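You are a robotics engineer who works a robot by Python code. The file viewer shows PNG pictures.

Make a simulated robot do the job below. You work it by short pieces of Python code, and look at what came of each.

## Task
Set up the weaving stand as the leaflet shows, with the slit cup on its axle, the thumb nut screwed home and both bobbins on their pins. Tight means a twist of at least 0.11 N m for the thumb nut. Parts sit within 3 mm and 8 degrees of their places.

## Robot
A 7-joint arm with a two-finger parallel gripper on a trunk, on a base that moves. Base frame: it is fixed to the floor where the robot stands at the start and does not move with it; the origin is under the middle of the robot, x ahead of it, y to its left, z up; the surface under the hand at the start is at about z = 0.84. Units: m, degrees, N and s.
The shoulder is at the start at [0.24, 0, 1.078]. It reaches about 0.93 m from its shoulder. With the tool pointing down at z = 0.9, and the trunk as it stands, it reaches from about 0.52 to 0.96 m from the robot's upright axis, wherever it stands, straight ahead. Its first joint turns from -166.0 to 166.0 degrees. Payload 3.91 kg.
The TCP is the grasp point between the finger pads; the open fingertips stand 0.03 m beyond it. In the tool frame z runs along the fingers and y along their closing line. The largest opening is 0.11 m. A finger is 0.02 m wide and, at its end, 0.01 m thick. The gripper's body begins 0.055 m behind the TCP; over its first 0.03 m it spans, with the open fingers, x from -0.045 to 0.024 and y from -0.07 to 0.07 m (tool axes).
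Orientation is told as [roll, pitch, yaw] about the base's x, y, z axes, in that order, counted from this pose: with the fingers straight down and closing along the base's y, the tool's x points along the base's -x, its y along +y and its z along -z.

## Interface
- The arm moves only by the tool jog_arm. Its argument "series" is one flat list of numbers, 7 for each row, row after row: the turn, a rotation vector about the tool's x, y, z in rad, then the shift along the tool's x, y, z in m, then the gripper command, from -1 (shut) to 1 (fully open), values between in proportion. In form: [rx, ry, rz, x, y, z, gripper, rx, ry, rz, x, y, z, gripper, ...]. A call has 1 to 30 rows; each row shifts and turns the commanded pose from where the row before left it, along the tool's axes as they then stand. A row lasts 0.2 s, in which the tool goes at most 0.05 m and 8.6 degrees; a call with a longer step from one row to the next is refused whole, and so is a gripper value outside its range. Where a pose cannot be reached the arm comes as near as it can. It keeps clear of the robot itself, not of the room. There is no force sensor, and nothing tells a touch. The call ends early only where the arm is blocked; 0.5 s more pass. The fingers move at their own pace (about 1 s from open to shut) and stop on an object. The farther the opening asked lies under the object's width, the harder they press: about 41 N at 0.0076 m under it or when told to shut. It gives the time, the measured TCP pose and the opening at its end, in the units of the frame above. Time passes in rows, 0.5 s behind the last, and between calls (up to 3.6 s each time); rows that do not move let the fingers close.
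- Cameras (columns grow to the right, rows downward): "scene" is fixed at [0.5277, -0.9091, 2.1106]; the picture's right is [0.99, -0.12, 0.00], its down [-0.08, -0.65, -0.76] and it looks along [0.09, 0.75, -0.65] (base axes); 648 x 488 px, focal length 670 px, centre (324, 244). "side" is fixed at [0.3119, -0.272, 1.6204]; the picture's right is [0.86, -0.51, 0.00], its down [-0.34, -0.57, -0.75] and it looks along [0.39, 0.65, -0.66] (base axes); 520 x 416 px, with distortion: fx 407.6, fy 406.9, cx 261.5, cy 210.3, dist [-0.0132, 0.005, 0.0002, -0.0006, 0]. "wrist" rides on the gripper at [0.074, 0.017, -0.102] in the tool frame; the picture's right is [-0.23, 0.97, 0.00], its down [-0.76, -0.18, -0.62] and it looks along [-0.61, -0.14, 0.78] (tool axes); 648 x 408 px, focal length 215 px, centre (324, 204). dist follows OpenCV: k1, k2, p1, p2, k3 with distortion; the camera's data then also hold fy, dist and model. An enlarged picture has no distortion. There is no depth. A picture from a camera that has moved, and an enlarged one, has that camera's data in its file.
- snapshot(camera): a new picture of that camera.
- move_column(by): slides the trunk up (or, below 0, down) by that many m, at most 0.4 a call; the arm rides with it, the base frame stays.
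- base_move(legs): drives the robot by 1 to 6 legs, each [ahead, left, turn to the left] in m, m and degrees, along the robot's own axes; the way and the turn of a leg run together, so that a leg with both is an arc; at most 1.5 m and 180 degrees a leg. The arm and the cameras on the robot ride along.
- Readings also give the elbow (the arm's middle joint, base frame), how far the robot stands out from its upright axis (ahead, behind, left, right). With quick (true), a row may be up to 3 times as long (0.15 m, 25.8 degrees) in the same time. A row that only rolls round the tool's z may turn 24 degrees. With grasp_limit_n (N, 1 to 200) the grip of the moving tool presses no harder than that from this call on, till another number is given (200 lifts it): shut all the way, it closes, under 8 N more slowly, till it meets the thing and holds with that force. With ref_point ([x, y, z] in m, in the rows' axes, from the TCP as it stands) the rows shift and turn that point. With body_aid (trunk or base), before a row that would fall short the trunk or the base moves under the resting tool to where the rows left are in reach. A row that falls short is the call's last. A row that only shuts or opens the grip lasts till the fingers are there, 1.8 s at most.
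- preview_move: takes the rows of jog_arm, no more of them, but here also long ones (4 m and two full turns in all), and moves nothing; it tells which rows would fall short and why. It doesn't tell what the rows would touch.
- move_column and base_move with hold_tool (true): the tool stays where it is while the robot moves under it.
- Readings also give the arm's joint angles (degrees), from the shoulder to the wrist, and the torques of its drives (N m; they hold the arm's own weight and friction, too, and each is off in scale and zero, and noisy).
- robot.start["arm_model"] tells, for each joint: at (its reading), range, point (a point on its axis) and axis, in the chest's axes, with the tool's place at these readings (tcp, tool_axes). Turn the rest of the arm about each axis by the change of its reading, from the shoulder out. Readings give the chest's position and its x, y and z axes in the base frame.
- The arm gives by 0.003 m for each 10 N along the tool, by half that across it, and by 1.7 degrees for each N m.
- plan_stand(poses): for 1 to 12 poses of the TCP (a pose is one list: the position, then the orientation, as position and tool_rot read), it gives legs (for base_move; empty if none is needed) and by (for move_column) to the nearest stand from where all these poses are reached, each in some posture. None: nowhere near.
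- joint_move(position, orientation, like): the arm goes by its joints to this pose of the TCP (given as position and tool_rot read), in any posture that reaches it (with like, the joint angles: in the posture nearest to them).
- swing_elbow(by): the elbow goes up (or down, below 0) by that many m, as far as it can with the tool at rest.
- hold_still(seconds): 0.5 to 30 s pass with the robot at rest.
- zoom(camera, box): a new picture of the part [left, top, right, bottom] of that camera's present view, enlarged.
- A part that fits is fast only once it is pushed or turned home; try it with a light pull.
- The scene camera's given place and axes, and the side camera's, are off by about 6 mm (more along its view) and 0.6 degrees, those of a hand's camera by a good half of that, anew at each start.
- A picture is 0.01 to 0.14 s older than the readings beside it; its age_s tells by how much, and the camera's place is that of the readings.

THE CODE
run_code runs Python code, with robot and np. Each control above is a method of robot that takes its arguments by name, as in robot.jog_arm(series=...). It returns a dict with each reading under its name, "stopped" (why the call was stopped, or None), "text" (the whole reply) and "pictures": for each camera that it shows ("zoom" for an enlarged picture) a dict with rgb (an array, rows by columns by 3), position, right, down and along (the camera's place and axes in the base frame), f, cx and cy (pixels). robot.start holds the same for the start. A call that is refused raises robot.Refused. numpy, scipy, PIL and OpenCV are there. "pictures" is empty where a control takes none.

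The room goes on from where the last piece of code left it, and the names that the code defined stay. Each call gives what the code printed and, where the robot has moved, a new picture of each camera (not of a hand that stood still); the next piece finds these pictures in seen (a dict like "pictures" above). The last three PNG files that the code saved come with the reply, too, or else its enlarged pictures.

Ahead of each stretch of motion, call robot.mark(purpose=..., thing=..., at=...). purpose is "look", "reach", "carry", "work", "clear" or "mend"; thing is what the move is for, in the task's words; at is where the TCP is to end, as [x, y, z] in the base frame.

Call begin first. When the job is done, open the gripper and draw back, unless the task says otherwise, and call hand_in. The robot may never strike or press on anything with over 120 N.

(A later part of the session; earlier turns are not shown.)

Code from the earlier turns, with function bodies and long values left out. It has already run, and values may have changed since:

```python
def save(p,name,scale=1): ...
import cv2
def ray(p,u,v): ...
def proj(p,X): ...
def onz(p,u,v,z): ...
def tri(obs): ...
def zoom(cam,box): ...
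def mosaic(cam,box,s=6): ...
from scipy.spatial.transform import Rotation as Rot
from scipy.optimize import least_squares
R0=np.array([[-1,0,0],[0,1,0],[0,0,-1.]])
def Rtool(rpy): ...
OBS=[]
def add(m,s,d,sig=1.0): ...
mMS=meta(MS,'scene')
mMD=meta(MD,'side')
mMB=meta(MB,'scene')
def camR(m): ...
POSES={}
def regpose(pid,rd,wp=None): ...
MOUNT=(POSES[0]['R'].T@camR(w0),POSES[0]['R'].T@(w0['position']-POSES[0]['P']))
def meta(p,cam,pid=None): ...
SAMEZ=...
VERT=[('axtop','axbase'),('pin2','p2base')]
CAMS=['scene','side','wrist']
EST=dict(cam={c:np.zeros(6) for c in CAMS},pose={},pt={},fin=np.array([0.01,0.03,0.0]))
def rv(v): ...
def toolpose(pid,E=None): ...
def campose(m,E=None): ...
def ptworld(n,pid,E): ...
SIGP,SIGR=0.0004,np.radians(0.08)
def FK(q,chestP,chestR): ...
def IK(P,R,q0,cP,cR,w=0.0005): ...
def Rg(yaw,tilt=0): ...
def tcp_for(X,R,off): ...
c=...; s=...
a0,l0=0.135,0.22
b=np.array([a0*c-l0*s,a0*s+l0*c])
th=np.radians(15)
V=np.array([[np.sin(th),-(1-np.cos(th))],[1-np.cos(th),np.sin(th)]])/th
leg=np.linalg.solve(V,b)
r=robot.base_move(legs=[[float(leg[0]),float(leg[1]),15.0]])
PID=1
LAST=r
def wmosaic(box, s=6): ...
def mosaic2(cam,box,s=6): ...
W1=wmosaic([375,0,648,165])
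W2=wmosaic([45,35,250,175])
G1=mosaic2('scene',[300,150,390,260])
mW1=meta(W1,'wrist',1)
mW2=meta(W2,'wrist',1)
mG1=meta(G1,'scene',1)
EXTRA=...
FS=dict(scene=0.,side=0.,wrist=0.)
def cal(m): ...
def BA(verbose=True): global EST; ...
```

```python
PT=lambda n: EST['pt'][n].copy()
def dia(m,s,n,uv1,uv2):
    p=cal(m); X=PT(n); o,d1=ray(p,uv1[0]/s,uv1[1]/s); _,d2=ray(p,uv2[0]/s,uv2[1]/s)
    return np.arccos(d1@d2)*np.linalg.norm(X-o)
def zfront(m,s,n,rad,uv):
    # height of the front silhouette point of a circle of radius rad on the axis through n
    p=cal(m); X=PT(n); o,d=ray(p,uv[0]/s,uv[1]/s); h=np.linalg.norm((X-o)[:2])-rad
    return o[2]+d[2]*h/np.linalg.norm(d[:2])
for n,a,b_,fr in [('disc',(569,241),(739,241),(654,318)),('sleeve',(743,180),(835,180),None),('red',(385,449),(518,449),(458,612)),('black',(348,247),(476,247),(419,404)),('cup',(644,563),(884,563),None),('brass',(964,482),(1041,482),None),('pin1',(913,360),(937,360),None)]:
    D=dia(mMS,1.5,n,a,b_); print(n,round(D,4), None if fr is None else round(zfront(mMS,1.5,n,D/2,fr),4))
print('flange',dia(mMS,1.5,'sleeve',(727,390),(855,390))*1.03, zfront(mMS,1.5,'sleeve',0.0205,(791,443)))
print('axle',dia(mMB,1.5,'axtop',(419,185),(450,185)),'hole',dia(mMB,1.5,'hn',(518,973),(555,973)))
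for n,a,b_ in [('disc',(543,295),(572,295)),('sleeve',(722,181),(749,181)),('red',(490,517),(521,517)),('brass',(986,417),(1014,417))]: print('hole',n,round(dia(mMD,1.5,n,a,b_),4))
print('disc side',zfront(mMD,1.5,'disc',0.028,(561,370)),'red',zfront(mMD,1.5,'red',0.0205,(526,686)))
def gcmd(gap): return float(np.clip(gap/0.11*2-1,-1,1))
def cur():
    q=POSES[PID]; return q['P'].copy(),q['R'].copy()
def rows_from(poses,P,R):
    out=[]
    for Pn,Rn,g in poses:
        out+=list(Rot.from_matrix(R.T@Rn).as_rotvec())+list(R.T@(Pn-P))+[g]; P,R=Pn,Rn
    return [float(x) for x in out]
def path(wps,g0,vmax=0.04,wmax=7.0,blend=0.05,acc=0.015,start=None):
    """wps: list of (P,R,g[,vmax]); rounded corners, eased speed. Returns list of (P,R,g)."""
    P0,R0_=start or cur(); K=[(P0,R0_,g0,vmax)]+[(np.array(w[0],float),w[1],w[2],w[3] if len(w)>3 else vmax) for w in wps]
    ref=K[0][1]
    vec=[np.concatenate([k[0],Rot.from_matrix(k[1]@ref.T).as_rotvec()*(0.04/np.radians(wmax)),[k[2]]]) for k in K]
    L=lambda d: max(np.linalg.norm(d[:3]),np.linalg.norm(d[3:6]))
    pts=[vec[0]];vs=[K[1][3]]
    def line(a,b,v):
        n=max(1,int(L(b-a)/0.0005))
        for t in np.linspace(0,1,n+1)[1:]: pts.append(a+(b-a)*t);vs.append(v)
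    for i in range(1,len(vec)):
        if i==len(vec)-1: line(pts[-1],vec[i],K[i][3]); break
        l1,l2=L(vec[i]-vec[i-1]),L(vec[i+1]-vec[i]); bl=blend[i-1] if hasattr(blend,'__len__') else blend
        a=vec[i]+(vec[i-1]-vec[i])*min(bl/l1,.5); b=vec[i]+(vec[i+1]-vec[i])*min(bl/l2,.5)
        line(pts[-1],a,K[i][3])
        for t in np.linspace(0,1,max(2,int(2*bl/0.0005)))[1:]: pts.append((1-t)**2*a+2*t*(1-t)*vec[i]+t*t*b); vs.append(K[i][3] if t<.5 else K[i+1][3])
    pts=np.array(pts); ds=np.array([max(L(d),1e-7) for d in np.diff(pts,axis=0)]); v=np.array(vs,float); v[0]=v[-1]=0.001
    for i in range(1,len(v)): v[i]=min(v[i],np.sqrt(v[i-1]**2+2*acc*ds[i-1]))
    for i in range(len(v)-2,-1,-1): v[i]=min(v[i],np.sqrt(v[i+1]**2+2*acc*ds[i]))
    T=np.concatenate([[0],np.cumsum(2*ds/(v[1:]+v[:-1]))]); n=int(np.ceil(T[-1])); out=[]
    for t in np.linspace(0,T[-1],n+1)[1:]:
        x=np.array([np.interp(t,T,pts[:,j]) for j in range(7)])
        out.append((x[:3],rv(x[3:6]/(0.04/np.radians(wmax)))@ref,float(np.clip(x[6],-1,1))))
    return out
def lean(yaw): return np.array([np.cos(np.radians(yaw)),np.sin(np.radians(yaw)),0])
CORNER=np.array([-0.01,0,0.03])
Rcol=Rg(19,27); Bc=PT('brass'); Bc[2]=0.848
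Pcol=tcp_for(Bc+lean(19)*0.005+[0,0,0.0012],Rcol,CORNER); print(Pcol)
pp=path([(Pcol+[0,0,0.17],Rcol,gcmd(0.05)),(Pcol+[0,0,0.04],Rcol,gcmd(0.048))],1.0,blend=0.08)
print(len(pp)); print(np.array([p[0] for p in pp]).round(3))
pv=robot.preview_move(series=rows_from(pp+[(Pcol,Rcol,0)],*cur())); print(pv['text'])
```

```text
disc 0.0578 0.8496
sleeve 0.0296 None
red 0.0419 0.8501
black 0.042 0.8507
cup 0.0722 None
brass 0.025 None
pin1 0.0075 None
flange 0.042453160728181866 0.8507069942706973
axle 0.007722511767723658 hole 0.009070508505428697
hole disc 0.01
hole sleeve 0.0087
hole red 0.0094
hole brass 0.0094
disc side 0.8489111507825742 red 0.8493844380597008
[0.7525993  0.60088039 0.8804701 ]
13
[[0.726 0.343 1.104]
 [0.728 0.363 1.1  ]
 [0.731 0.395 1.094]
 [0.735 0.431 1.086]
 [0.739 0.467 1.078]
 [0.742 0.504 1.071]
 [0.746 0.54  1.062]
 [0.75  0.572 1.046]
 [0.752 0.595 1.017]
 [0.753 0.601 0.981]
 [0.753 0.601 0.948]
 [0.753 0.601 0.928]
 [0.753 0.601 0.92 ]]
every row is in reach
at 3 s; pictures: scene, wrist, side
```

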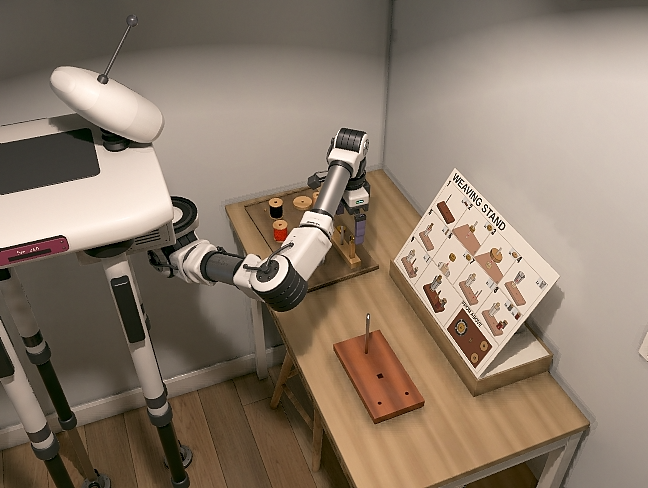

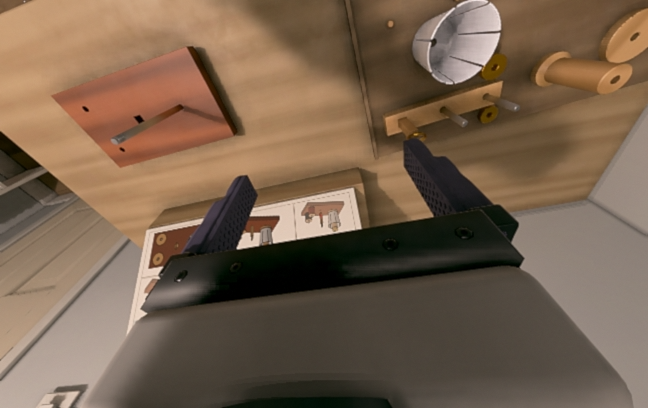

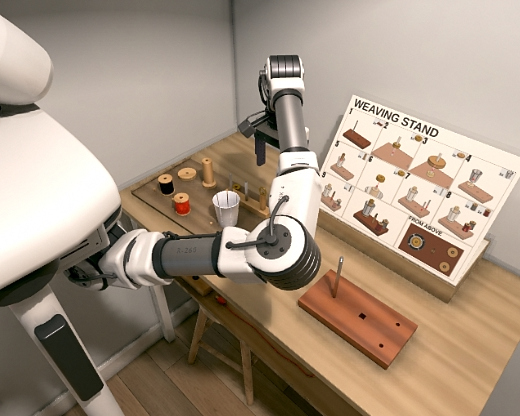

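```python
print(robot.preview_move(series=[0,-1.5708,0,0,0,0.3,1])['text'])
print(robot.preview_move(series=[0,-1.5708,0,-0.8,0,0,1])['text'])
```

```text
would fall short: row 1 (row 1: joint 4 at its end (1 is at the shoulder); short by 0.144 m and 44.0 degrees; the last pose is in reach with the trunk moved by -0.1 m; with body_aid the robot looks for a place from which the rows are in reach)
would fall short: row 1 (row 1: joint 7 at its end (1 is at the shoulder); short by 0.353 m and 39.0 degrees; no clear posture reaches the last pose from here; it does with the base 0.45 m ahead and 0.0 to the left; with body_aid the robot looks for a place from which the rows are in reach)
at 3 s; pictures: scene, wrist, side
```

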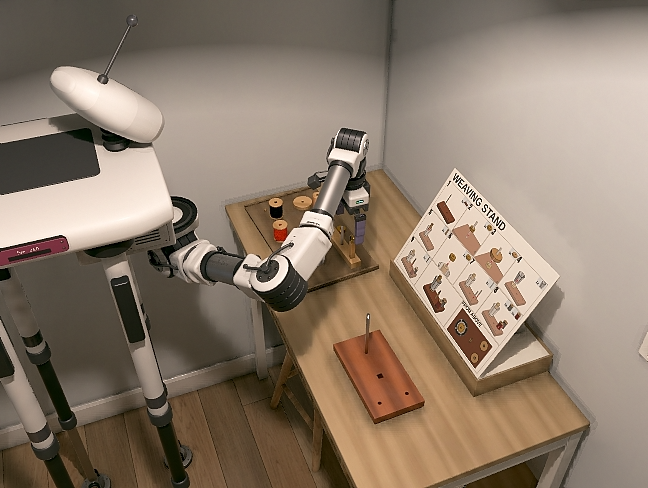

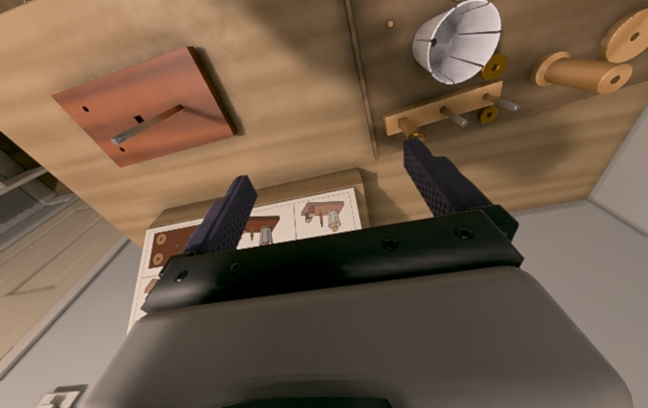

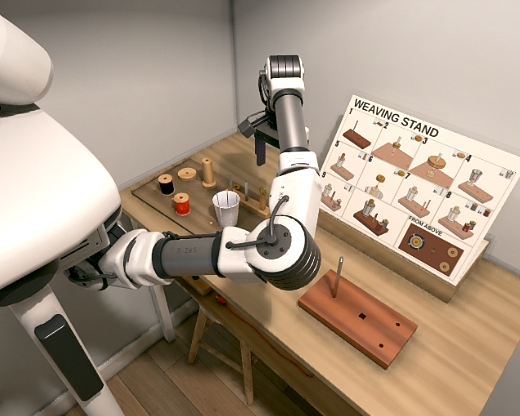

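```python
G=1.0; CMD=None
def go(poses,limit=None,start=None,quiet=False):
    global PID,LAST,G,CMD
    P,R=start or cur(); rows=rows_from(poses,P,R)
    for i in range(0,len(rows),210):
        kw=dict(series=rows[i:i+210])
        if limit is not None: kw['grasp_limit_n']=limit
        r=robot.jog_arm(**kw)
        if r['stopped']: print('STOPPED',r['stopped'],r['text']); break
    wp=r['pictures'].get('wrist') or robot.snapshot(camera='wrist')['pictures']['wrist']
    PID+=1; regpose(PID,r,wp); LAST=r; G=poses[-1][2]; CMD=(poses[-1][0],poses[-1][1])
    P,R=cur()
    if not quiet: print('pid',PID,'t',r['clock'],'pos',r['position'],r['tool_rot'],'gap',r['finger_gap'],'err mm',((P-poses[-1][0])*1000).round(1),'deg',np.degrees(Rot.from_matrix(R@poses[-1][1].T).as_rotvec()).round(2),'\n  q',r['joint angles'],'tau',r['joint torques'],'elbow',r['elbow'],'chest z',r['chest position'][2])
    return r
robot.mark(purpose='reach',thing='brass collar',at=[float(x) for x in Pcol])
r=go(pp)
W3=wmosaic([200,20,440,240]); save(W3,'a.png')
```

```text
pid 2 t 5.7 pos [0.7544, 0.604, 0.9211] [0.0, 27.1, 19.3] gap 0.048 err mm [1.8 3.1 0.6] deg [-0.15  0.13  0.12] 
  q [17.8, 99.3, -98.9, 71.3, -58.1, 102.8, -131.3] tau [0.96, 17.93, 7.56, -1.56, 0.36, 0.38, -0.08] elbow [0.6686, 0.3167, 1.131] chest z 1.0777
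at 6 s; pictures: scene, wrist, side, a.png
```

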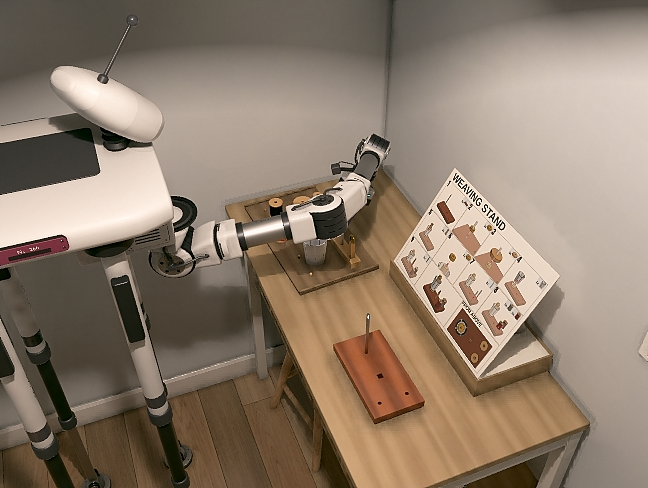

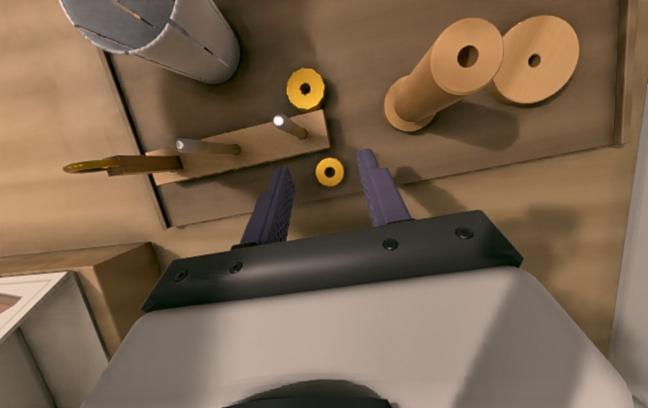

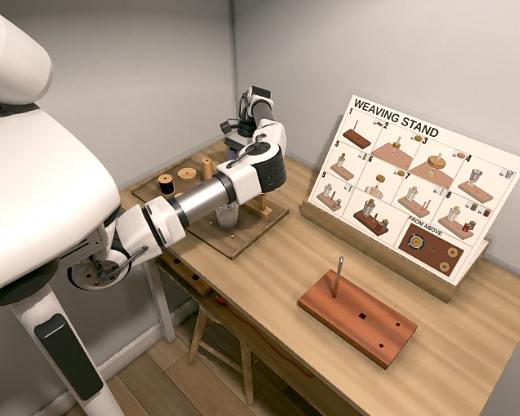

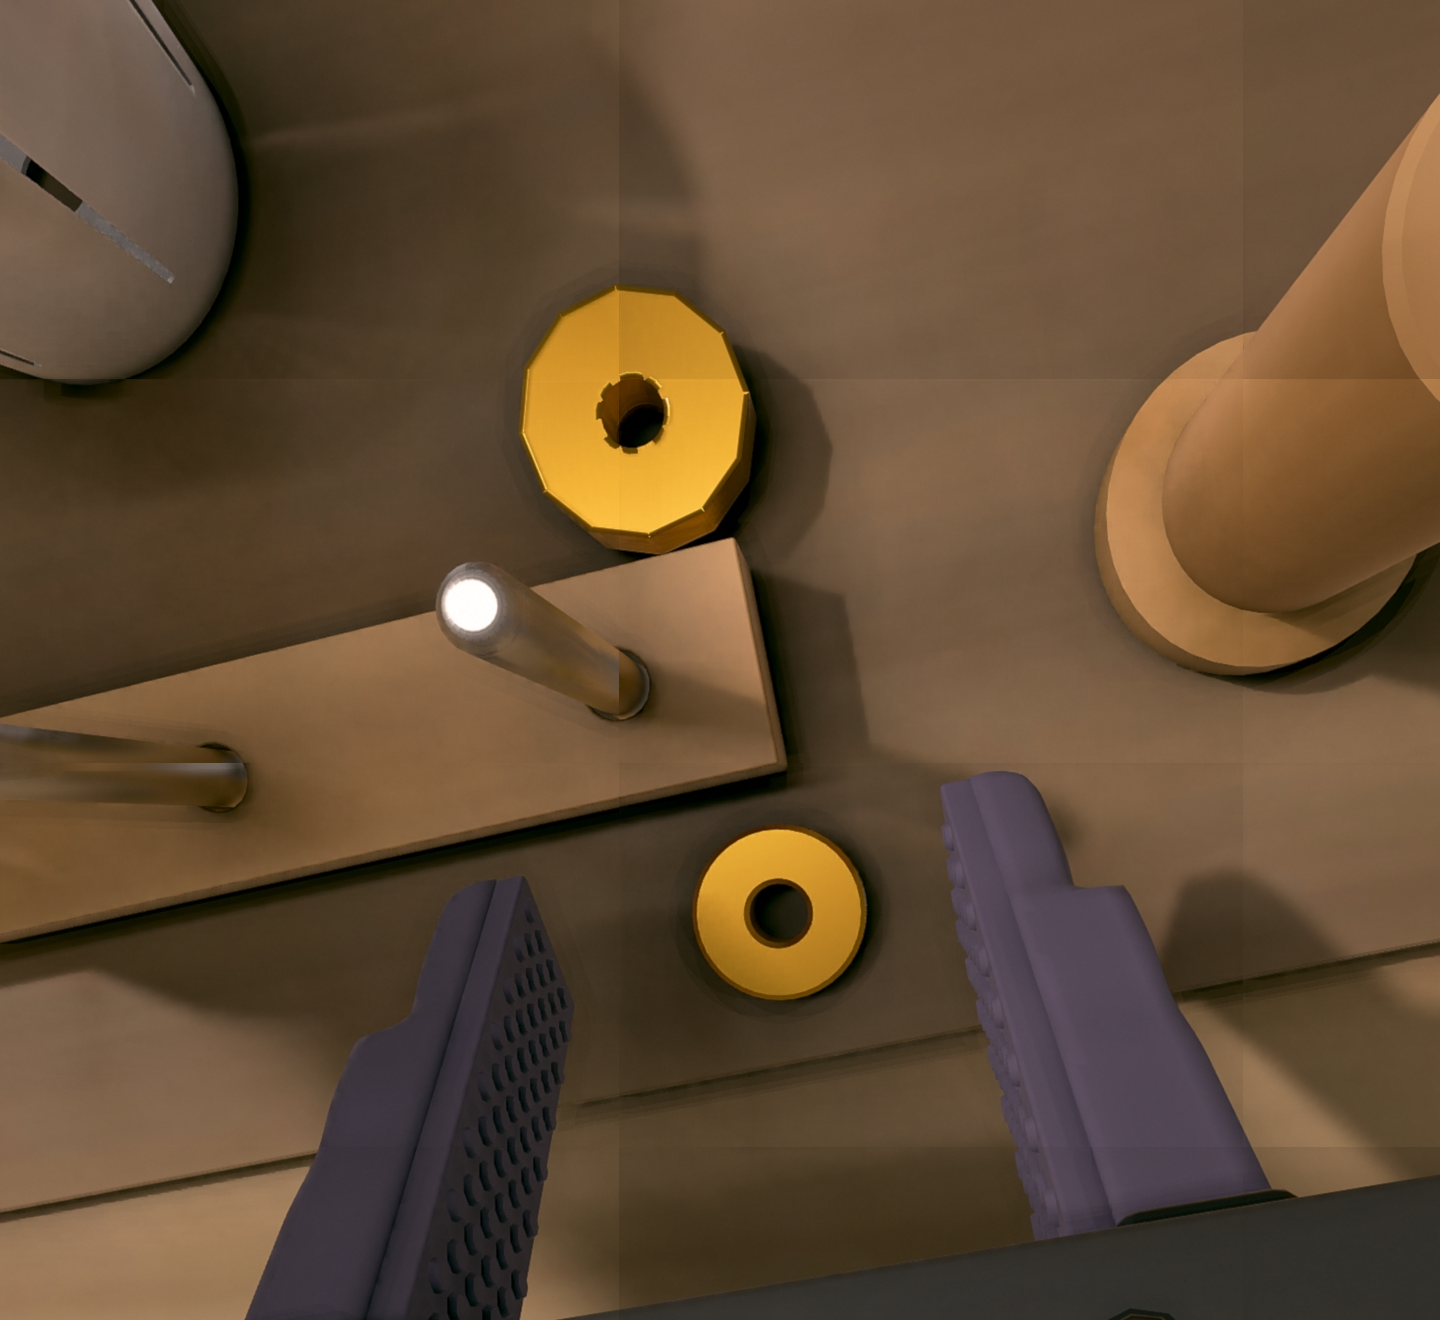

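```python
W4=wmosaic([420,0,648,170]); save(W4,'a.png')
W5=wmosaic([50,110,260,220]); save(W5,'b.png')
mW3=meta(W3,'wrist',2);mW4=meta(W4,'wrist',2);mW5=meta(W5,'wrist',2)
add(mW3,1,{'brass':(780,912),'nut':(633,411),'pin1':(470,605),'holdA':(735,538),'p2base':(218,777)},1.5)
add(mW3,1,{'F++':(941,786),'F-+':(524,876),'F--':(574,1010)},3)
```

```text
at 6 s; pictures: a.png, b.png
```

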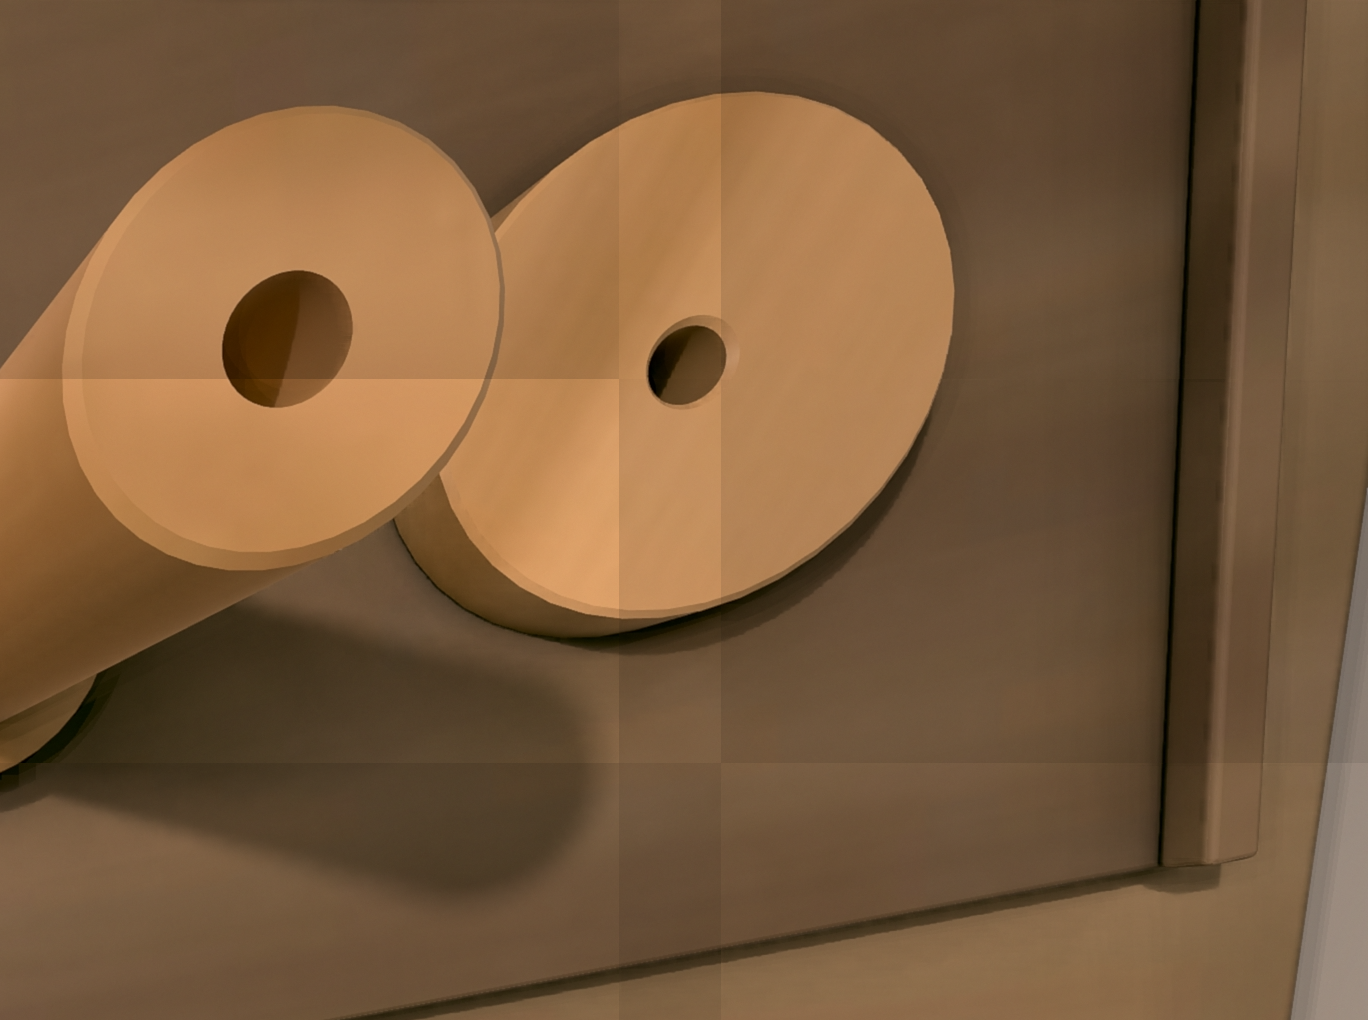

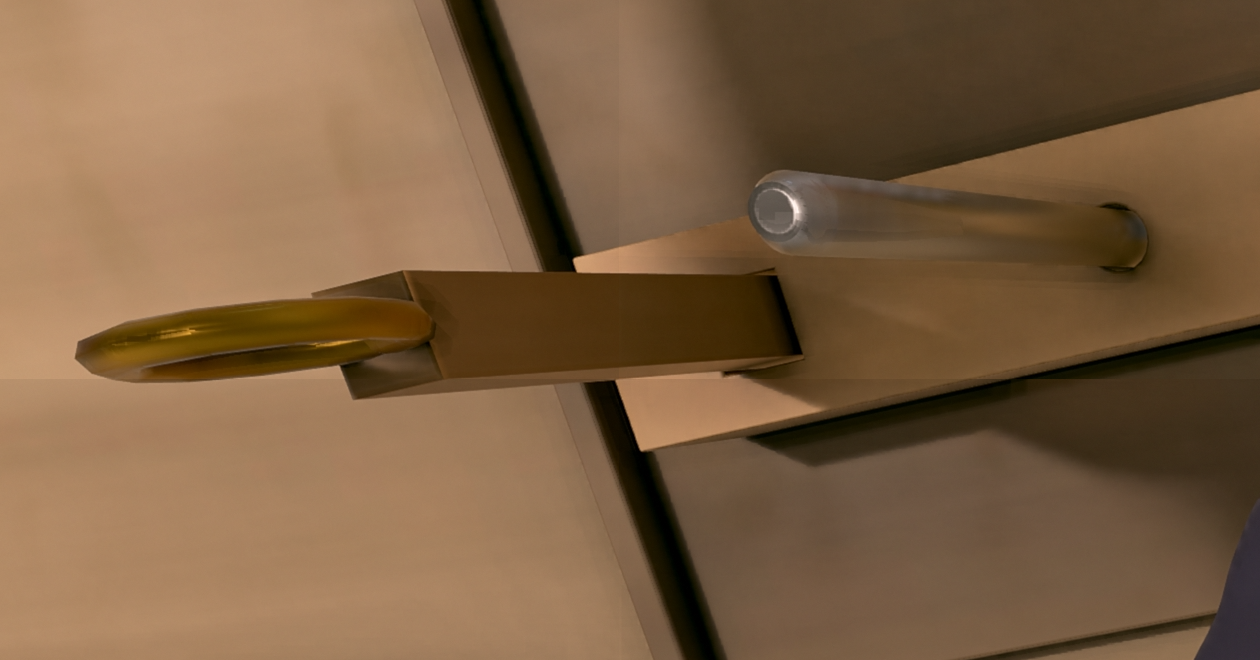

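```python
add(mW4,1,{'sleeve':(287,339),'disc':(693,362)},2.5)
add(mW5,1,{'pin2':(774,209),'postNL':(403,271),'postFL':(441,378),'postFR':(354,399),'postNR':(312,294),'holdB':(574,258),'holdC':(642,451)},2)
add(mW1,1,{'holdB':(63,706),'holdC':(79,813),'postNL':(257,777),'postNR':(203,792)},2)
add(mMD,1.5,{'holdB':(1270,677),'holdC':(1330,629),'postNL':(1212,487),'postFR':(1268,488),'postFL':(1240,470)},1.3)
SAMEZ+=[['holdA','holdB','holdC','p2base'],['postNL','postFL','postFR','postNR']]
EXTRA=[lambda E:[(E['pt']['cuphole'][2]-E['pt']['brass'][2]+0.008)/.002]]
BA()
for n,a,b_,fr in [('disc',(569,241),(739,241),(654,318)),('red',(385,449),(518,449),(458,612))]:
    D=dia(mMS,1.5,n,a,b_); print(n,round(D,4), round(zfront(mMS,1.5,n,D/2,fr),4))
print('disc side',zfront(mMD,1.5,'disc',0.028,(561,370)),'red',zfront(mMD,1.5,'red',0.0205,(526,686)))
print(onz(cal(mW4),1160,866,0.849),onz(cal(mW4),1291,1018,0.841),onz(cal(mW4),1366,500,0.841))
```

```text
rms 0.67
  big wrist 0 F-+ [-2.3 -1.3]
  big wrist 2 F++ [3.7 2.3]
  big wrist 2 F-+ [3.3 2.2]
  big wrist 2 F-- [3.2 1.6]
scene [-0.7  2.7  9.5] [-0.07 -0.36  0.17] 0.0014 sd [2.2 2.3 6.2] [0.07 0.07 0.09]
side [ 2.1  3.5 -6.3] [-0.14 -0.09  0.02] 0.0023 sd [1.4 1.4 3.1] [0.08 0.07 0.08]
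wrist [ 0.1  1.5 -5. ] [0.09 0.06 0.14] -0.0019 sd [0.2 0.6 1. ] [0.09 0.07 0.06]
fin [0.0098 0.0301 0.001 ]
pose 0 [-0.01 -0.02  0.27] [-0.03  0.05  0.  ]
pose 1 [ 0.02  0.17 -0.08] [ 0.06 -0.02 -0.01]
pose 2 [-0.01 -0.12 -0.14] [ 0.04  0.   -0.  ]
axbase [0.7388 0.1207 0.8656] [0.5 0.4 1.1]
axtop [0.7387 0.1207 0.9982] [0.5 0.4 1. ]
black [0.5597 0.6933 0.9004] [0.7 2.4 2. ]
brass [0.7437 0.5999 0.8581] [0.5 0.5 1.1]
cFL [0.7829 0.1901 0.8656] [0.6 0.5 1.1]
cFR [ 0.8456 -0.0302  0.8656] [0.8 0.6 1.1]
cNL [0.6647 0.1565 0.8656] [0.5 0.4 1.1]
cNR [ 0.7272 -0.0638  0.8656] [0.7 0.6 1.1]
cup [0.6549 0.4824 0.9299] [0.7 2.  1.9]
cuphole [0.6545 0.4831 0.8501] [0.5 1.  2.3]
disc [0.6428 0.7393 0.8601] [0.6 0.9 1.2]
hf [ 0.81   -0.0062  0.8656] [0.8 0.5 1.1]
hn [ 0.7448 -0.0249  0.8656] [0.7 0.5 1.1]
holdA [0.6949 0.588  0.8684] [0.5 0.4 1. ]
holdB [0.7483 0.4325 0.8684] [0.5 0.4 1. ]
holdC [0.7764 0.4423 0.8684] [0.5 0.4 1. ]
nut [0.6795 0.5716 0.8639] [0.5 0.4 1.1]
p2base [0.7348 0.5175 0.8684] [0.5 0.4 1. ]
pega [0.5273 0.7197 0.8569] [0.7 1.3 1.2]
pegb [0.6102 0.4951 0.8569] [0.6 0.9 1.2]
pegc [0.6364 0.4195 0.8569] [0.5 0.5 1.2]
pin1 [0.7154 0.5738 0.9333] [0.5 0.4 1. ]
pin2 [0.7348 0.5171 0.9333] [0.5 0.4 1. ]
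postFL [0.7583 0.4676 0.9213] [0.5 0.4 1. ]
postFR [0.7621 0.4567 0.9213] [0.5 0.5 1. ]
postNL [0.7471 0.4642 0.9213] [0.5 0.4 1. ]
postNR [0.751  0.4529 0.9213] [0.5 0.4 1. ]
red [0.5659 0.5862 0.9004] [0.7 2.2 2. ]
sleeve [0.6813 0.6575 0.9423] [0.5 0.6 1. ]
sq1 [0.7515 0.0532 0.8656] [0.7 0.5 1.1]
sq2 [0.764  0.0563 0.8656] [0.7 0.5 1.1]
sq3 [0.767  0.0443 0.8656] [0.7 0.5 1.1]
sq4 [0.7548 0.0409 0.8656] [0.7 0.5 1.1]
trayc [0.6012 0.3555 0.8414] [0.7 1.7 2.1]
disc 0.0579 0.8489
red 0.0419 0.8494
disc side 0.848312050195897 red 0.8486025528727003
[0.69188433 0.82371947 0.849     ] [0.70837271 0.85623401 0.841     ] [0.64274598 0.83863119 0.841     ]
at 6 s; pictures: none, as the robot has not moved
```

```python
def pose_from_cam(p):
    R=camR(p)@MOUNT[0].T; return np.array(p['position'])-R@MOUNT[1],R
sn=robot.snapshot(camera='wrist'); print(sn['text'])
for nm,p in [('jog',r['pictures'].get('wrist')),('W3',W3),('seen',seen['wrist']),('W4',W4),('snap',sn['pictures']['wrist'])]:
    if p is None: continue
    P,R=pose_from_cam(p); print(nm,P.round(4),Rot.from_matrix(R@R0.T).as_euler('xyz',degrees=True).round(2),p.get('age_s'))
print(POSES[2]['P'], POSES[1]['P'],pose_from_cam(W1)[0])
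```

```text
taken
W3 [0.7535 0.6023 0.9216] [-0.11 27.17 19.07] None
seen [0.7535 0.6023 0.9216] [-0.11 27.17 19.07] 0.051
W4 [0.7535 0.6023 0.9216] [-0.11 27.17 19.07] None
snap [0.7535 0.6023 0.9216] [-0.11 27.17 19.07] 0.051
[0.7544 0.604  0.9211] [0.7251 0.3362 1.1059] [0.72506509 0.33568309 1.10532994]
at 6 s; pictures: none, as the robot has not moved
```

```python
def regpose(pid,rd,wp):
    P,R=pose_from_cam(wp); POSES[pid]=dict(P=P,R=R,gap=rd['finger_gap'])
POSES[1]['P'],POSES[1]['R']=pose_from_cam(W1); POSES[2]['P'],POSES[2]['R']=pose_from_cam(W3)
BA(['brass','axtop','axbase','disc','nut','sleeve'])
def tp(): return toolpose(PID)
P,R=tp(); print('collar top in tool',R.T@(PT('brass')-P))
```

```text
rms 0.4
scene [-0.1  3.3 10.4] [-0.07 -0.38  0.17] 0.0013 sd [2.2 2.3 6.2] [0.07 0.07 0.09]
side [ 2.8  3.3 -5.3] [-0.19 -0.11  0.04] 0.0017 sd [1.4 1.4 3. ] [0.08 0.07 0.08]
wrist [-0.5  1.2 -4.4] [0.1  0.11 0.15] -0.0017 sd [0.2 0.6 1. ] [0.09 0.07 0.06]
fin [0.0097 0.0298 0.0007]
pose 0 [-0.01 -0.01  0.22] [-0.02  0.04  0.  ]
pose 1 [-0.05  0.17 -0.07] [ 0.03 -0.01 -0.02]
pose 2 [ 0.06 -0.11 -0.11] [ 0.03 -0.    0.01]
axbase [0.7389 0.1204 0.8651] [0.5 0.4 1.1]
axtop [0.7388 0.1204 0.9976] [0.5 0.4 1. ]
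brass [0.7437 0.5994 0.8575] [0.5 0.5 1.1]
disc [0.6427 0.7389 0.8595] [0.6 0.9 1.2]
nut [0.6796 0.5711 0.8633] [0.5 0.4 1.1]
sleeve [0.6813 0.657  0.9417] [0.5 0.6 1. ]
collar top in tool [-0.02017714  0.00066399  0.06157144]
at 6 s; pictures: none, as the robot has not moved
```

```python
def cur(): return toolpose(PID)
Bc=PT('brass'); Bc[2]=0.8475
Pcol=tcp_for(Bc+lean(19)*0.005+[0,0,0.0015],Rcol,CORNER)
pp=path([(Pcol,Rcol,gcmd(0.04))],G,vmax=0.015,acc=0.006)
pp+=[(Pcol,Rcol,-1.0)]
r=go(pp,limit=20)
W6=wmosaic([270,120,378,215]); save(W6,'a.png',1.5)
```

```text
pid 3 t 8.1 pos [0.7517, 0.6035, 0.8804] [0.0, 26.7, 19.2] gap 0.0253 err mm [-1.8 -0.9  0.7] deg [-0.13 -0.3   0.25] 
  q [17.8, 96.1, -100.8, 72.0, -61.0, 99.7, -131.6] tau [0.43, 16.64, 6.83, -0.98, 0.26, 0.2, -0.07] elbow [0.6719, 0.3134, 1.1107] chest z 1.0777
at 8 s; pictures: scene, wrist, side, a.png
```

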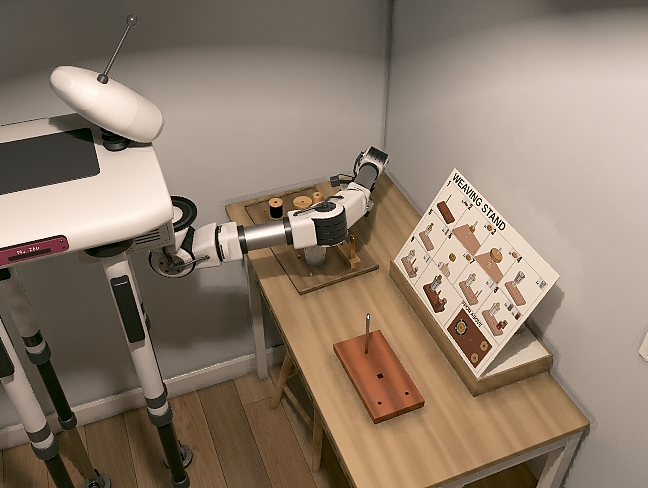

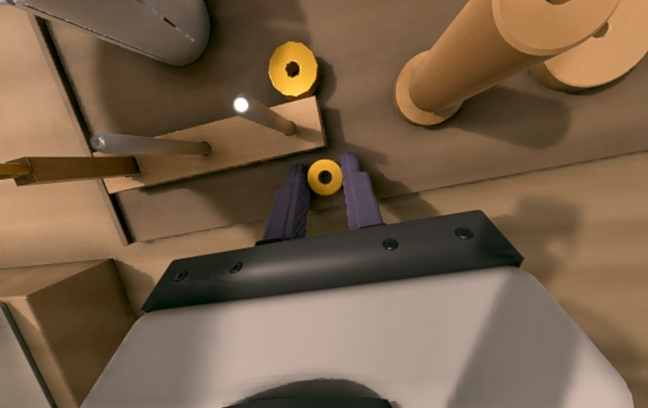

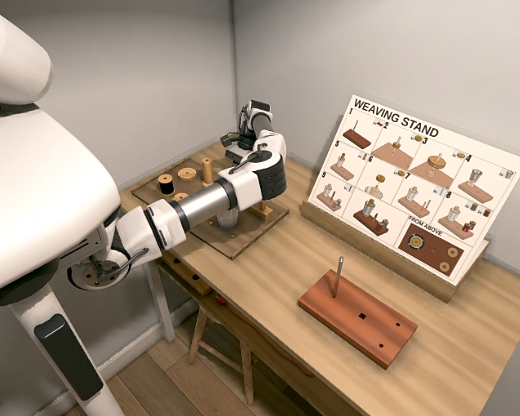

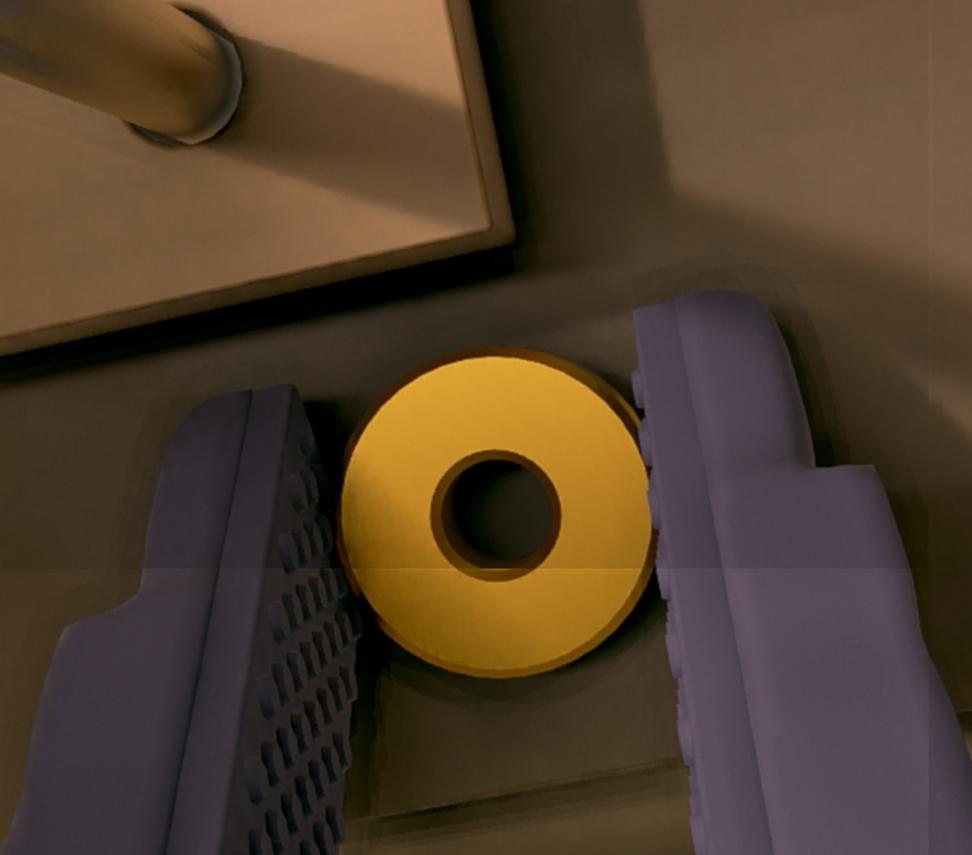

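```python
mW6=meta(W6,'wrist',3)
W7=wmosaic([85,30,335,165]); save(W7,'a.png'); mW7=meta(W7,'wrist',3)
for n in ['nut','pin1','pin2','holdA','p2base']: print(n,proj(cal(mW7),PT(n)).round(1))
print(robot.hold_still.__doc__)
```

```text
nut [1254.7  250.3]
pin1 [951.3 476. ]
pin2 [ 98.4 692.9]
holdA [1385.6  414.9]
p2base [733.6 723. ]
None
at 8 s; pictures: a.png
```

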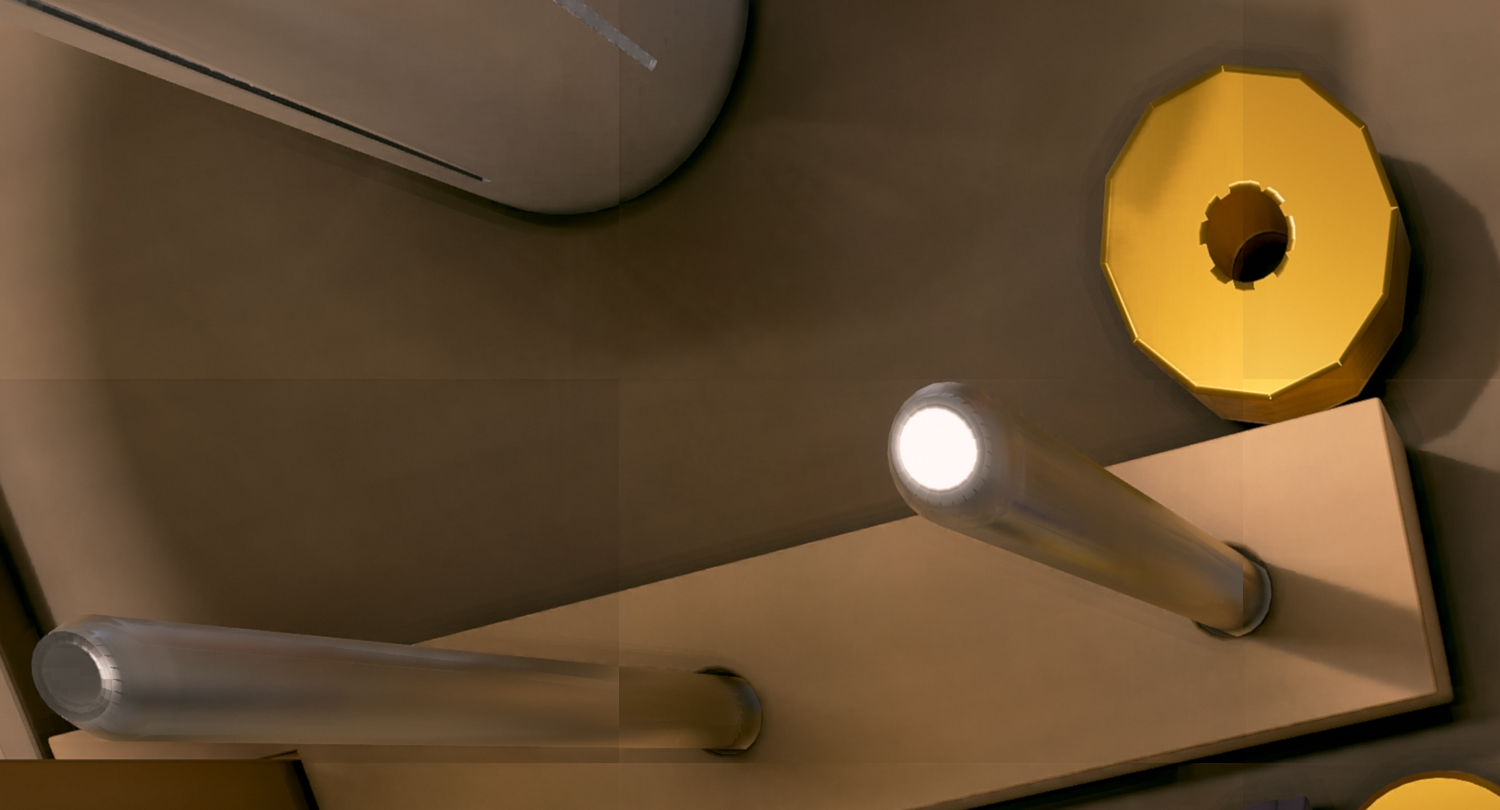

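```python
start3=toolpose(2)
add(mW7,1,{'nut':(1247,235),'pin1':(938,448),'pin2':(72,672),'holdA':(1381,398),'p2base':(724,711)},1.5)
SIGP,SIGR=0.0008,np.radians(0.12)
BA(['brass','axtop','axbase','disc','nut','sleeve'])
P2,R2=toolpose(2);P3,R3=toolpose(3)
print('commanded delta',((Pcol-start3[0])*1000).round(2),np.degrees(Rot.from_matrix(Rcol@start3[1].T).as_rotvec()).round(2))
print('seen delta',((P3-P2)*1000).round(2),np.degrees(Rot.from_matrix(R3@R2.T).as_rotvec()).round(2))
print(P2.round(4),P3.round(4),Pcol.round(4))
print('collar top in tool',R3.T@(PT('brass')-P3), proj(cal(mW6),PT('brass'))*1.5)
```

```text
rms 0.39
scene [ 0.3  3.1 10.2] [-0.08 -0.4   0.16] 0.0019 sd [2.4 2.4 6.5] [0.08 0.08 0.1 ]
side [ 2.9  2.7 -5.7] [-0.21 -0.13  0.04] 0.0023 sd [1.5 1.6 3.3] [0.08 0.08 0.09]
wrist [-0.5  1.3 -4.4] [0.1  0.12 0.14] -0.0019 sd [0.3 0.6 1.1] [0.1  0.08 0.07]
fin [0.0097 0.0298 0.0007]
pose 0 [-0.08  0.16  0.62] [-0.04  0.06  0.01]
pose 1 [-0.3   0.26  0.01] [ 0.01 -0.01 -0.01]
pose 2 [-0.43 -0.44  0.11] [ 0.02 -0.01  0.02]
pose 3 [ 0.76  0.19 -0.57] [ 0.05  0.02 -0.02]
axbase [0.7387 0.1205 0.8655] [0.7 0.6 1.2]
axtop [0.7386 0.1205 0.9979] [0.7 0.6 1.1]
brass [0.7433 0.5991 0.858 ] [0.6 0.6 1.2]
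disc [0.6424 0.7383 0.86  ] [0.7 1.1 1.4]
nut [0.6793 0.5708 0.8639] [0.6 0.5 1.2]
sleeve [0.6809 0.6566 0.9422] [0.6 0.7 1.2]
commanded delta [ -0.6    0.38 -41.24] [ 0.12 -0.12 -0.13]
seen delta [-1.160e+00  3.000e-02 -4.131e+01] [ 0.05 -0.4   0.09]
[0.753  0.6018 0.9217] [0.7519 0.6019 0.8804] [0.7529 0.6025 0.8803]
collar top in tool [-0.00201132  0.00026676  0.02405721] [499.68551794 512.84365194]
at 8 s; pictures: none, as the robot has not moved
```

```python
P3,R3=tp()
o,d=ray(cal(mW6),496/1.5,515/1.5); top=o+d*(0.858-o[2])/d[2]
Tbot=R3.T@(top-[0,0,0.010]-P3); Tax=R3.T@np.array([0,0,1.]); print(Tbot,Tax)
def upright(R,ax):
    a=R@ax; v=np.cross(a,[0,0,1.]); return rv(v/max(np.linalg.norm(v),1e-9)*np.arcsin(np.linalg.norm(v)))@R
Rp=upright(Rg(-5,27),Tax); AX=PT('axtop')
Ph=tcp_for(AX+[0,0,0.008],Rp,Tbot)
pp=path([(P3+[0,0,0.175],R3,-1),(Ph+[0,0,0.04],Rp,-1),(Ph,Rp,-1,0.015)],-1,blend=[0.07,0.03])
print(len(pp),robot.preview_move(series=rows_from(pp+[(Ph-[0,0,0.138],Rp,-1)],*cur()))['text'])
robot.mark(purpose='carry',thing='brass collar',at=[float(x) for x in Ph-[0,0,0.138]])
r=go(pp)
W8=wmosaic([270,130,378,225]); save(W8,'a.png',1.5); mW8=meta(W8,'wrist',PID)
S8=mosaic2('scene',[335,280,405,360]); save(S8,'b.png',2); mS8=meta(S8,'scene',PID)
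D8=mosaic2('side',[305,220,385,305]); save(D8,'c.png',2); mD8=meta(D8,'side',PID)
```

```text
[-6.62547719e-03 -2.60871098e-05  3.29637305e-02] [ 0.45023931 -0.00291333 -0.89290317]
21 every row is in reach
pid 4 t 12.9 pos [0.7462, 0.1196, 1.0349] [0.2, 27.0, -5.0] gap 0.0249 err mm [-2.1  1.1 -4. ] deg [ 0.18  0.35 -0.03] 
  q [78.2, 112.9, -94.1, 84.7, -54.8, 112.6, -153.0] tau [0.5, 15.72, 7.34, -2.56, 0.26, 0.55, -0.1] elbow [0.49, 0.0188, 1.2153] chest z 1.0765
at 13 s; pictures: scene, wrist, side, a.png, b.png, c.png
```

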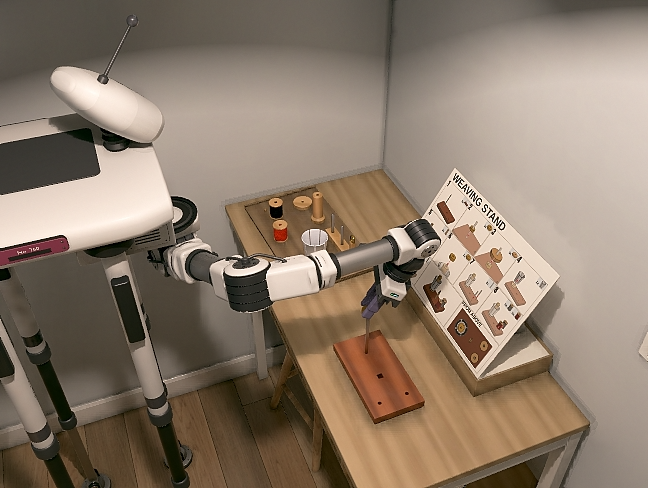

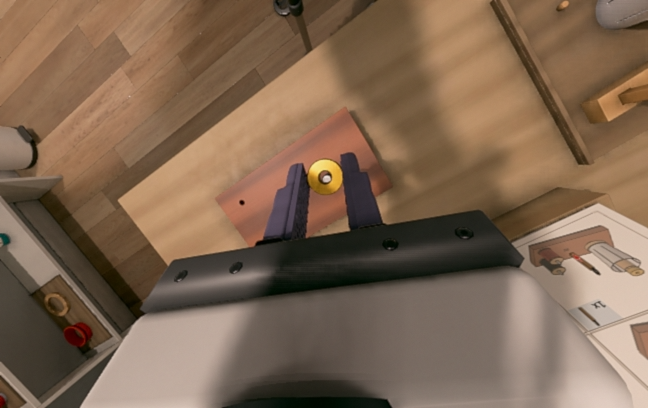

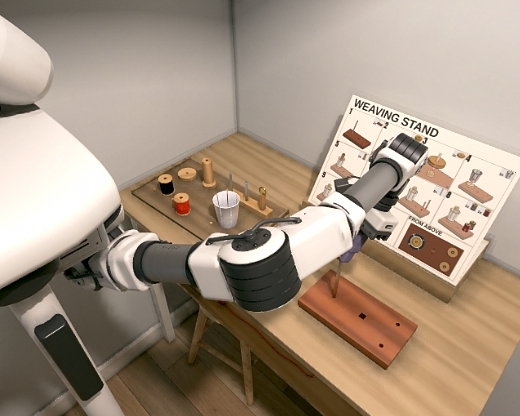

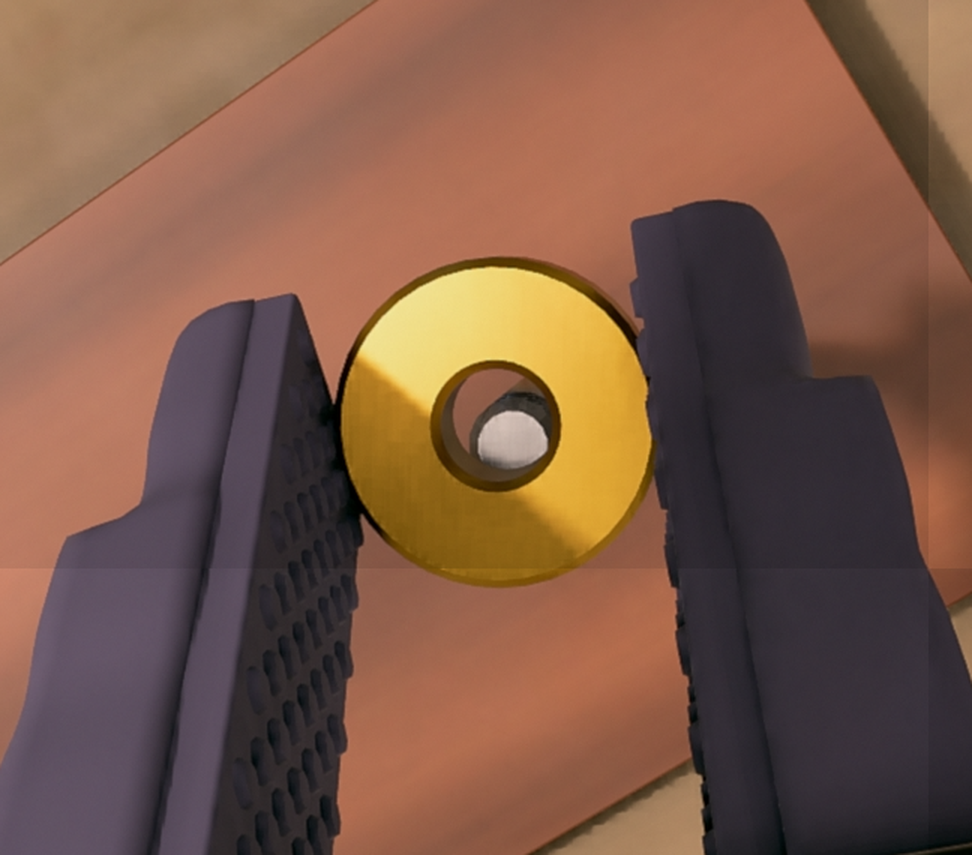

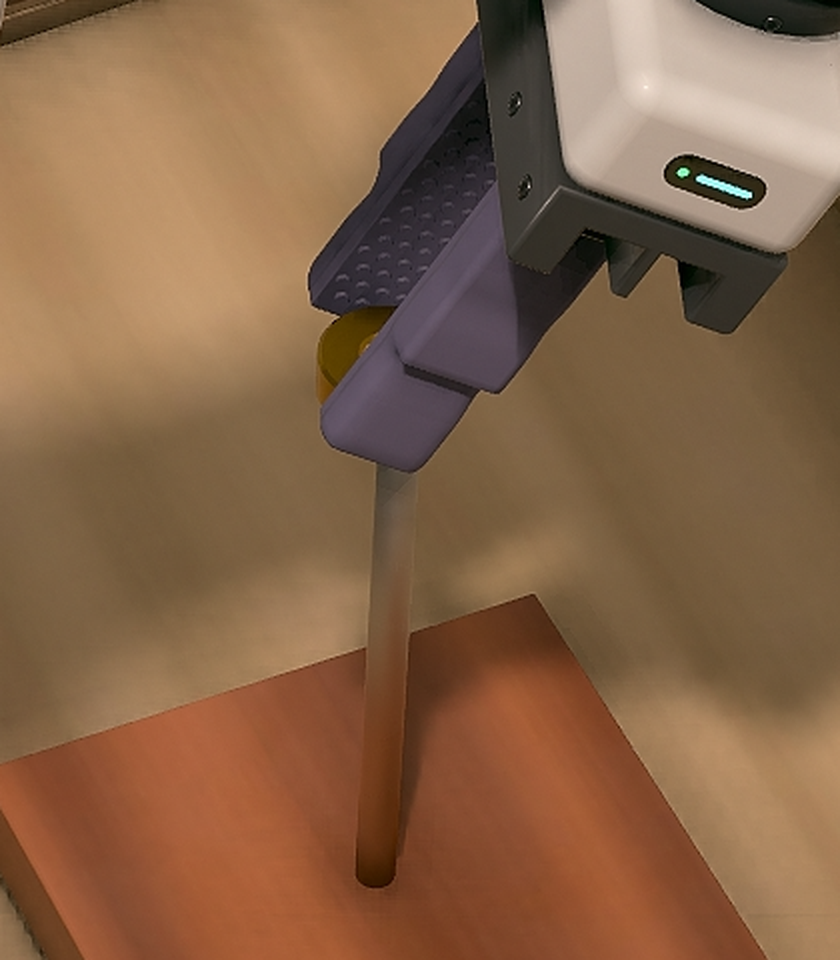

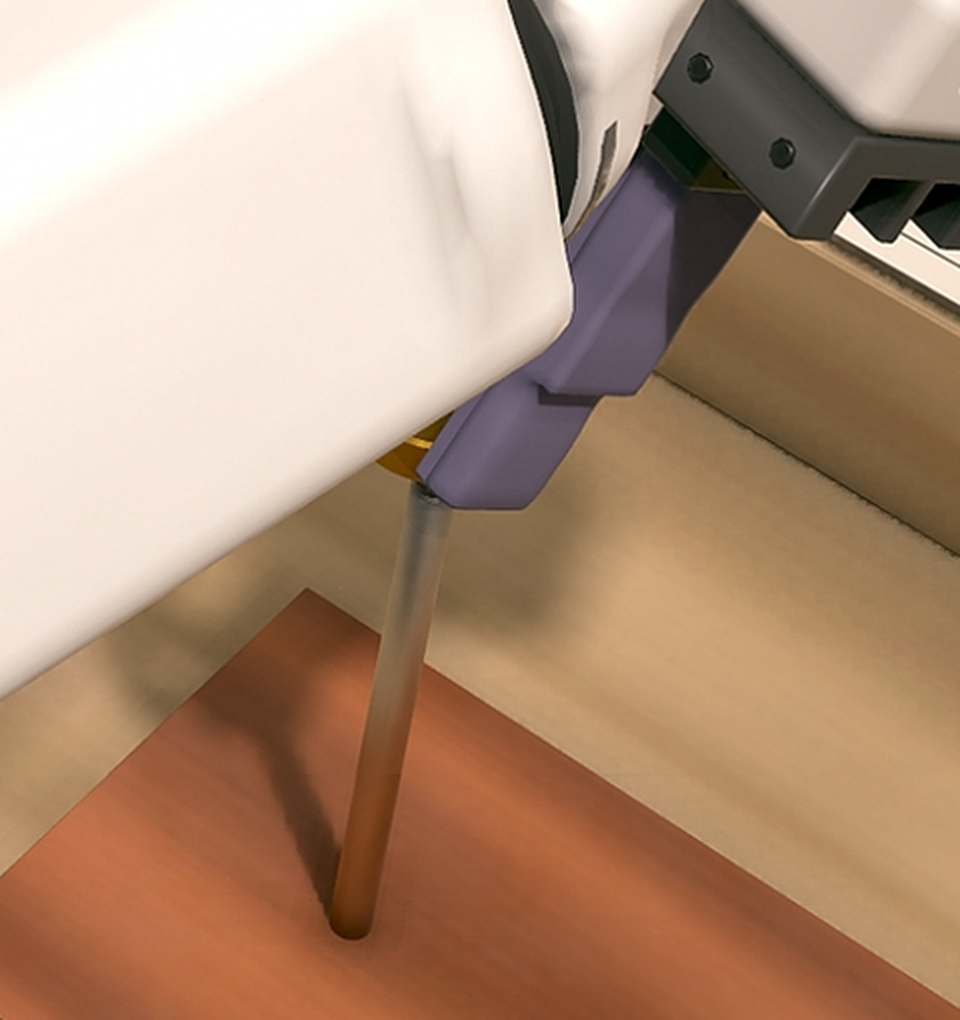

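```python
W9=wmosaic([205,95,405,215]); save(W9,'a.png'); mW9=meta(W9,'wrist',PID)
for n in ['cNL','cNR','cFL','hn','axtop']: print(n,proj(cal(mW9),PT(n)).round(1))
```

```text
cNL [842.   67.2]
cNR [ 54.4 618.5]
cFL [1127.   550.1]
hn [219.3 643.6]
axtop [727.4 503.5]
at 13 s; pictures: a.png
```

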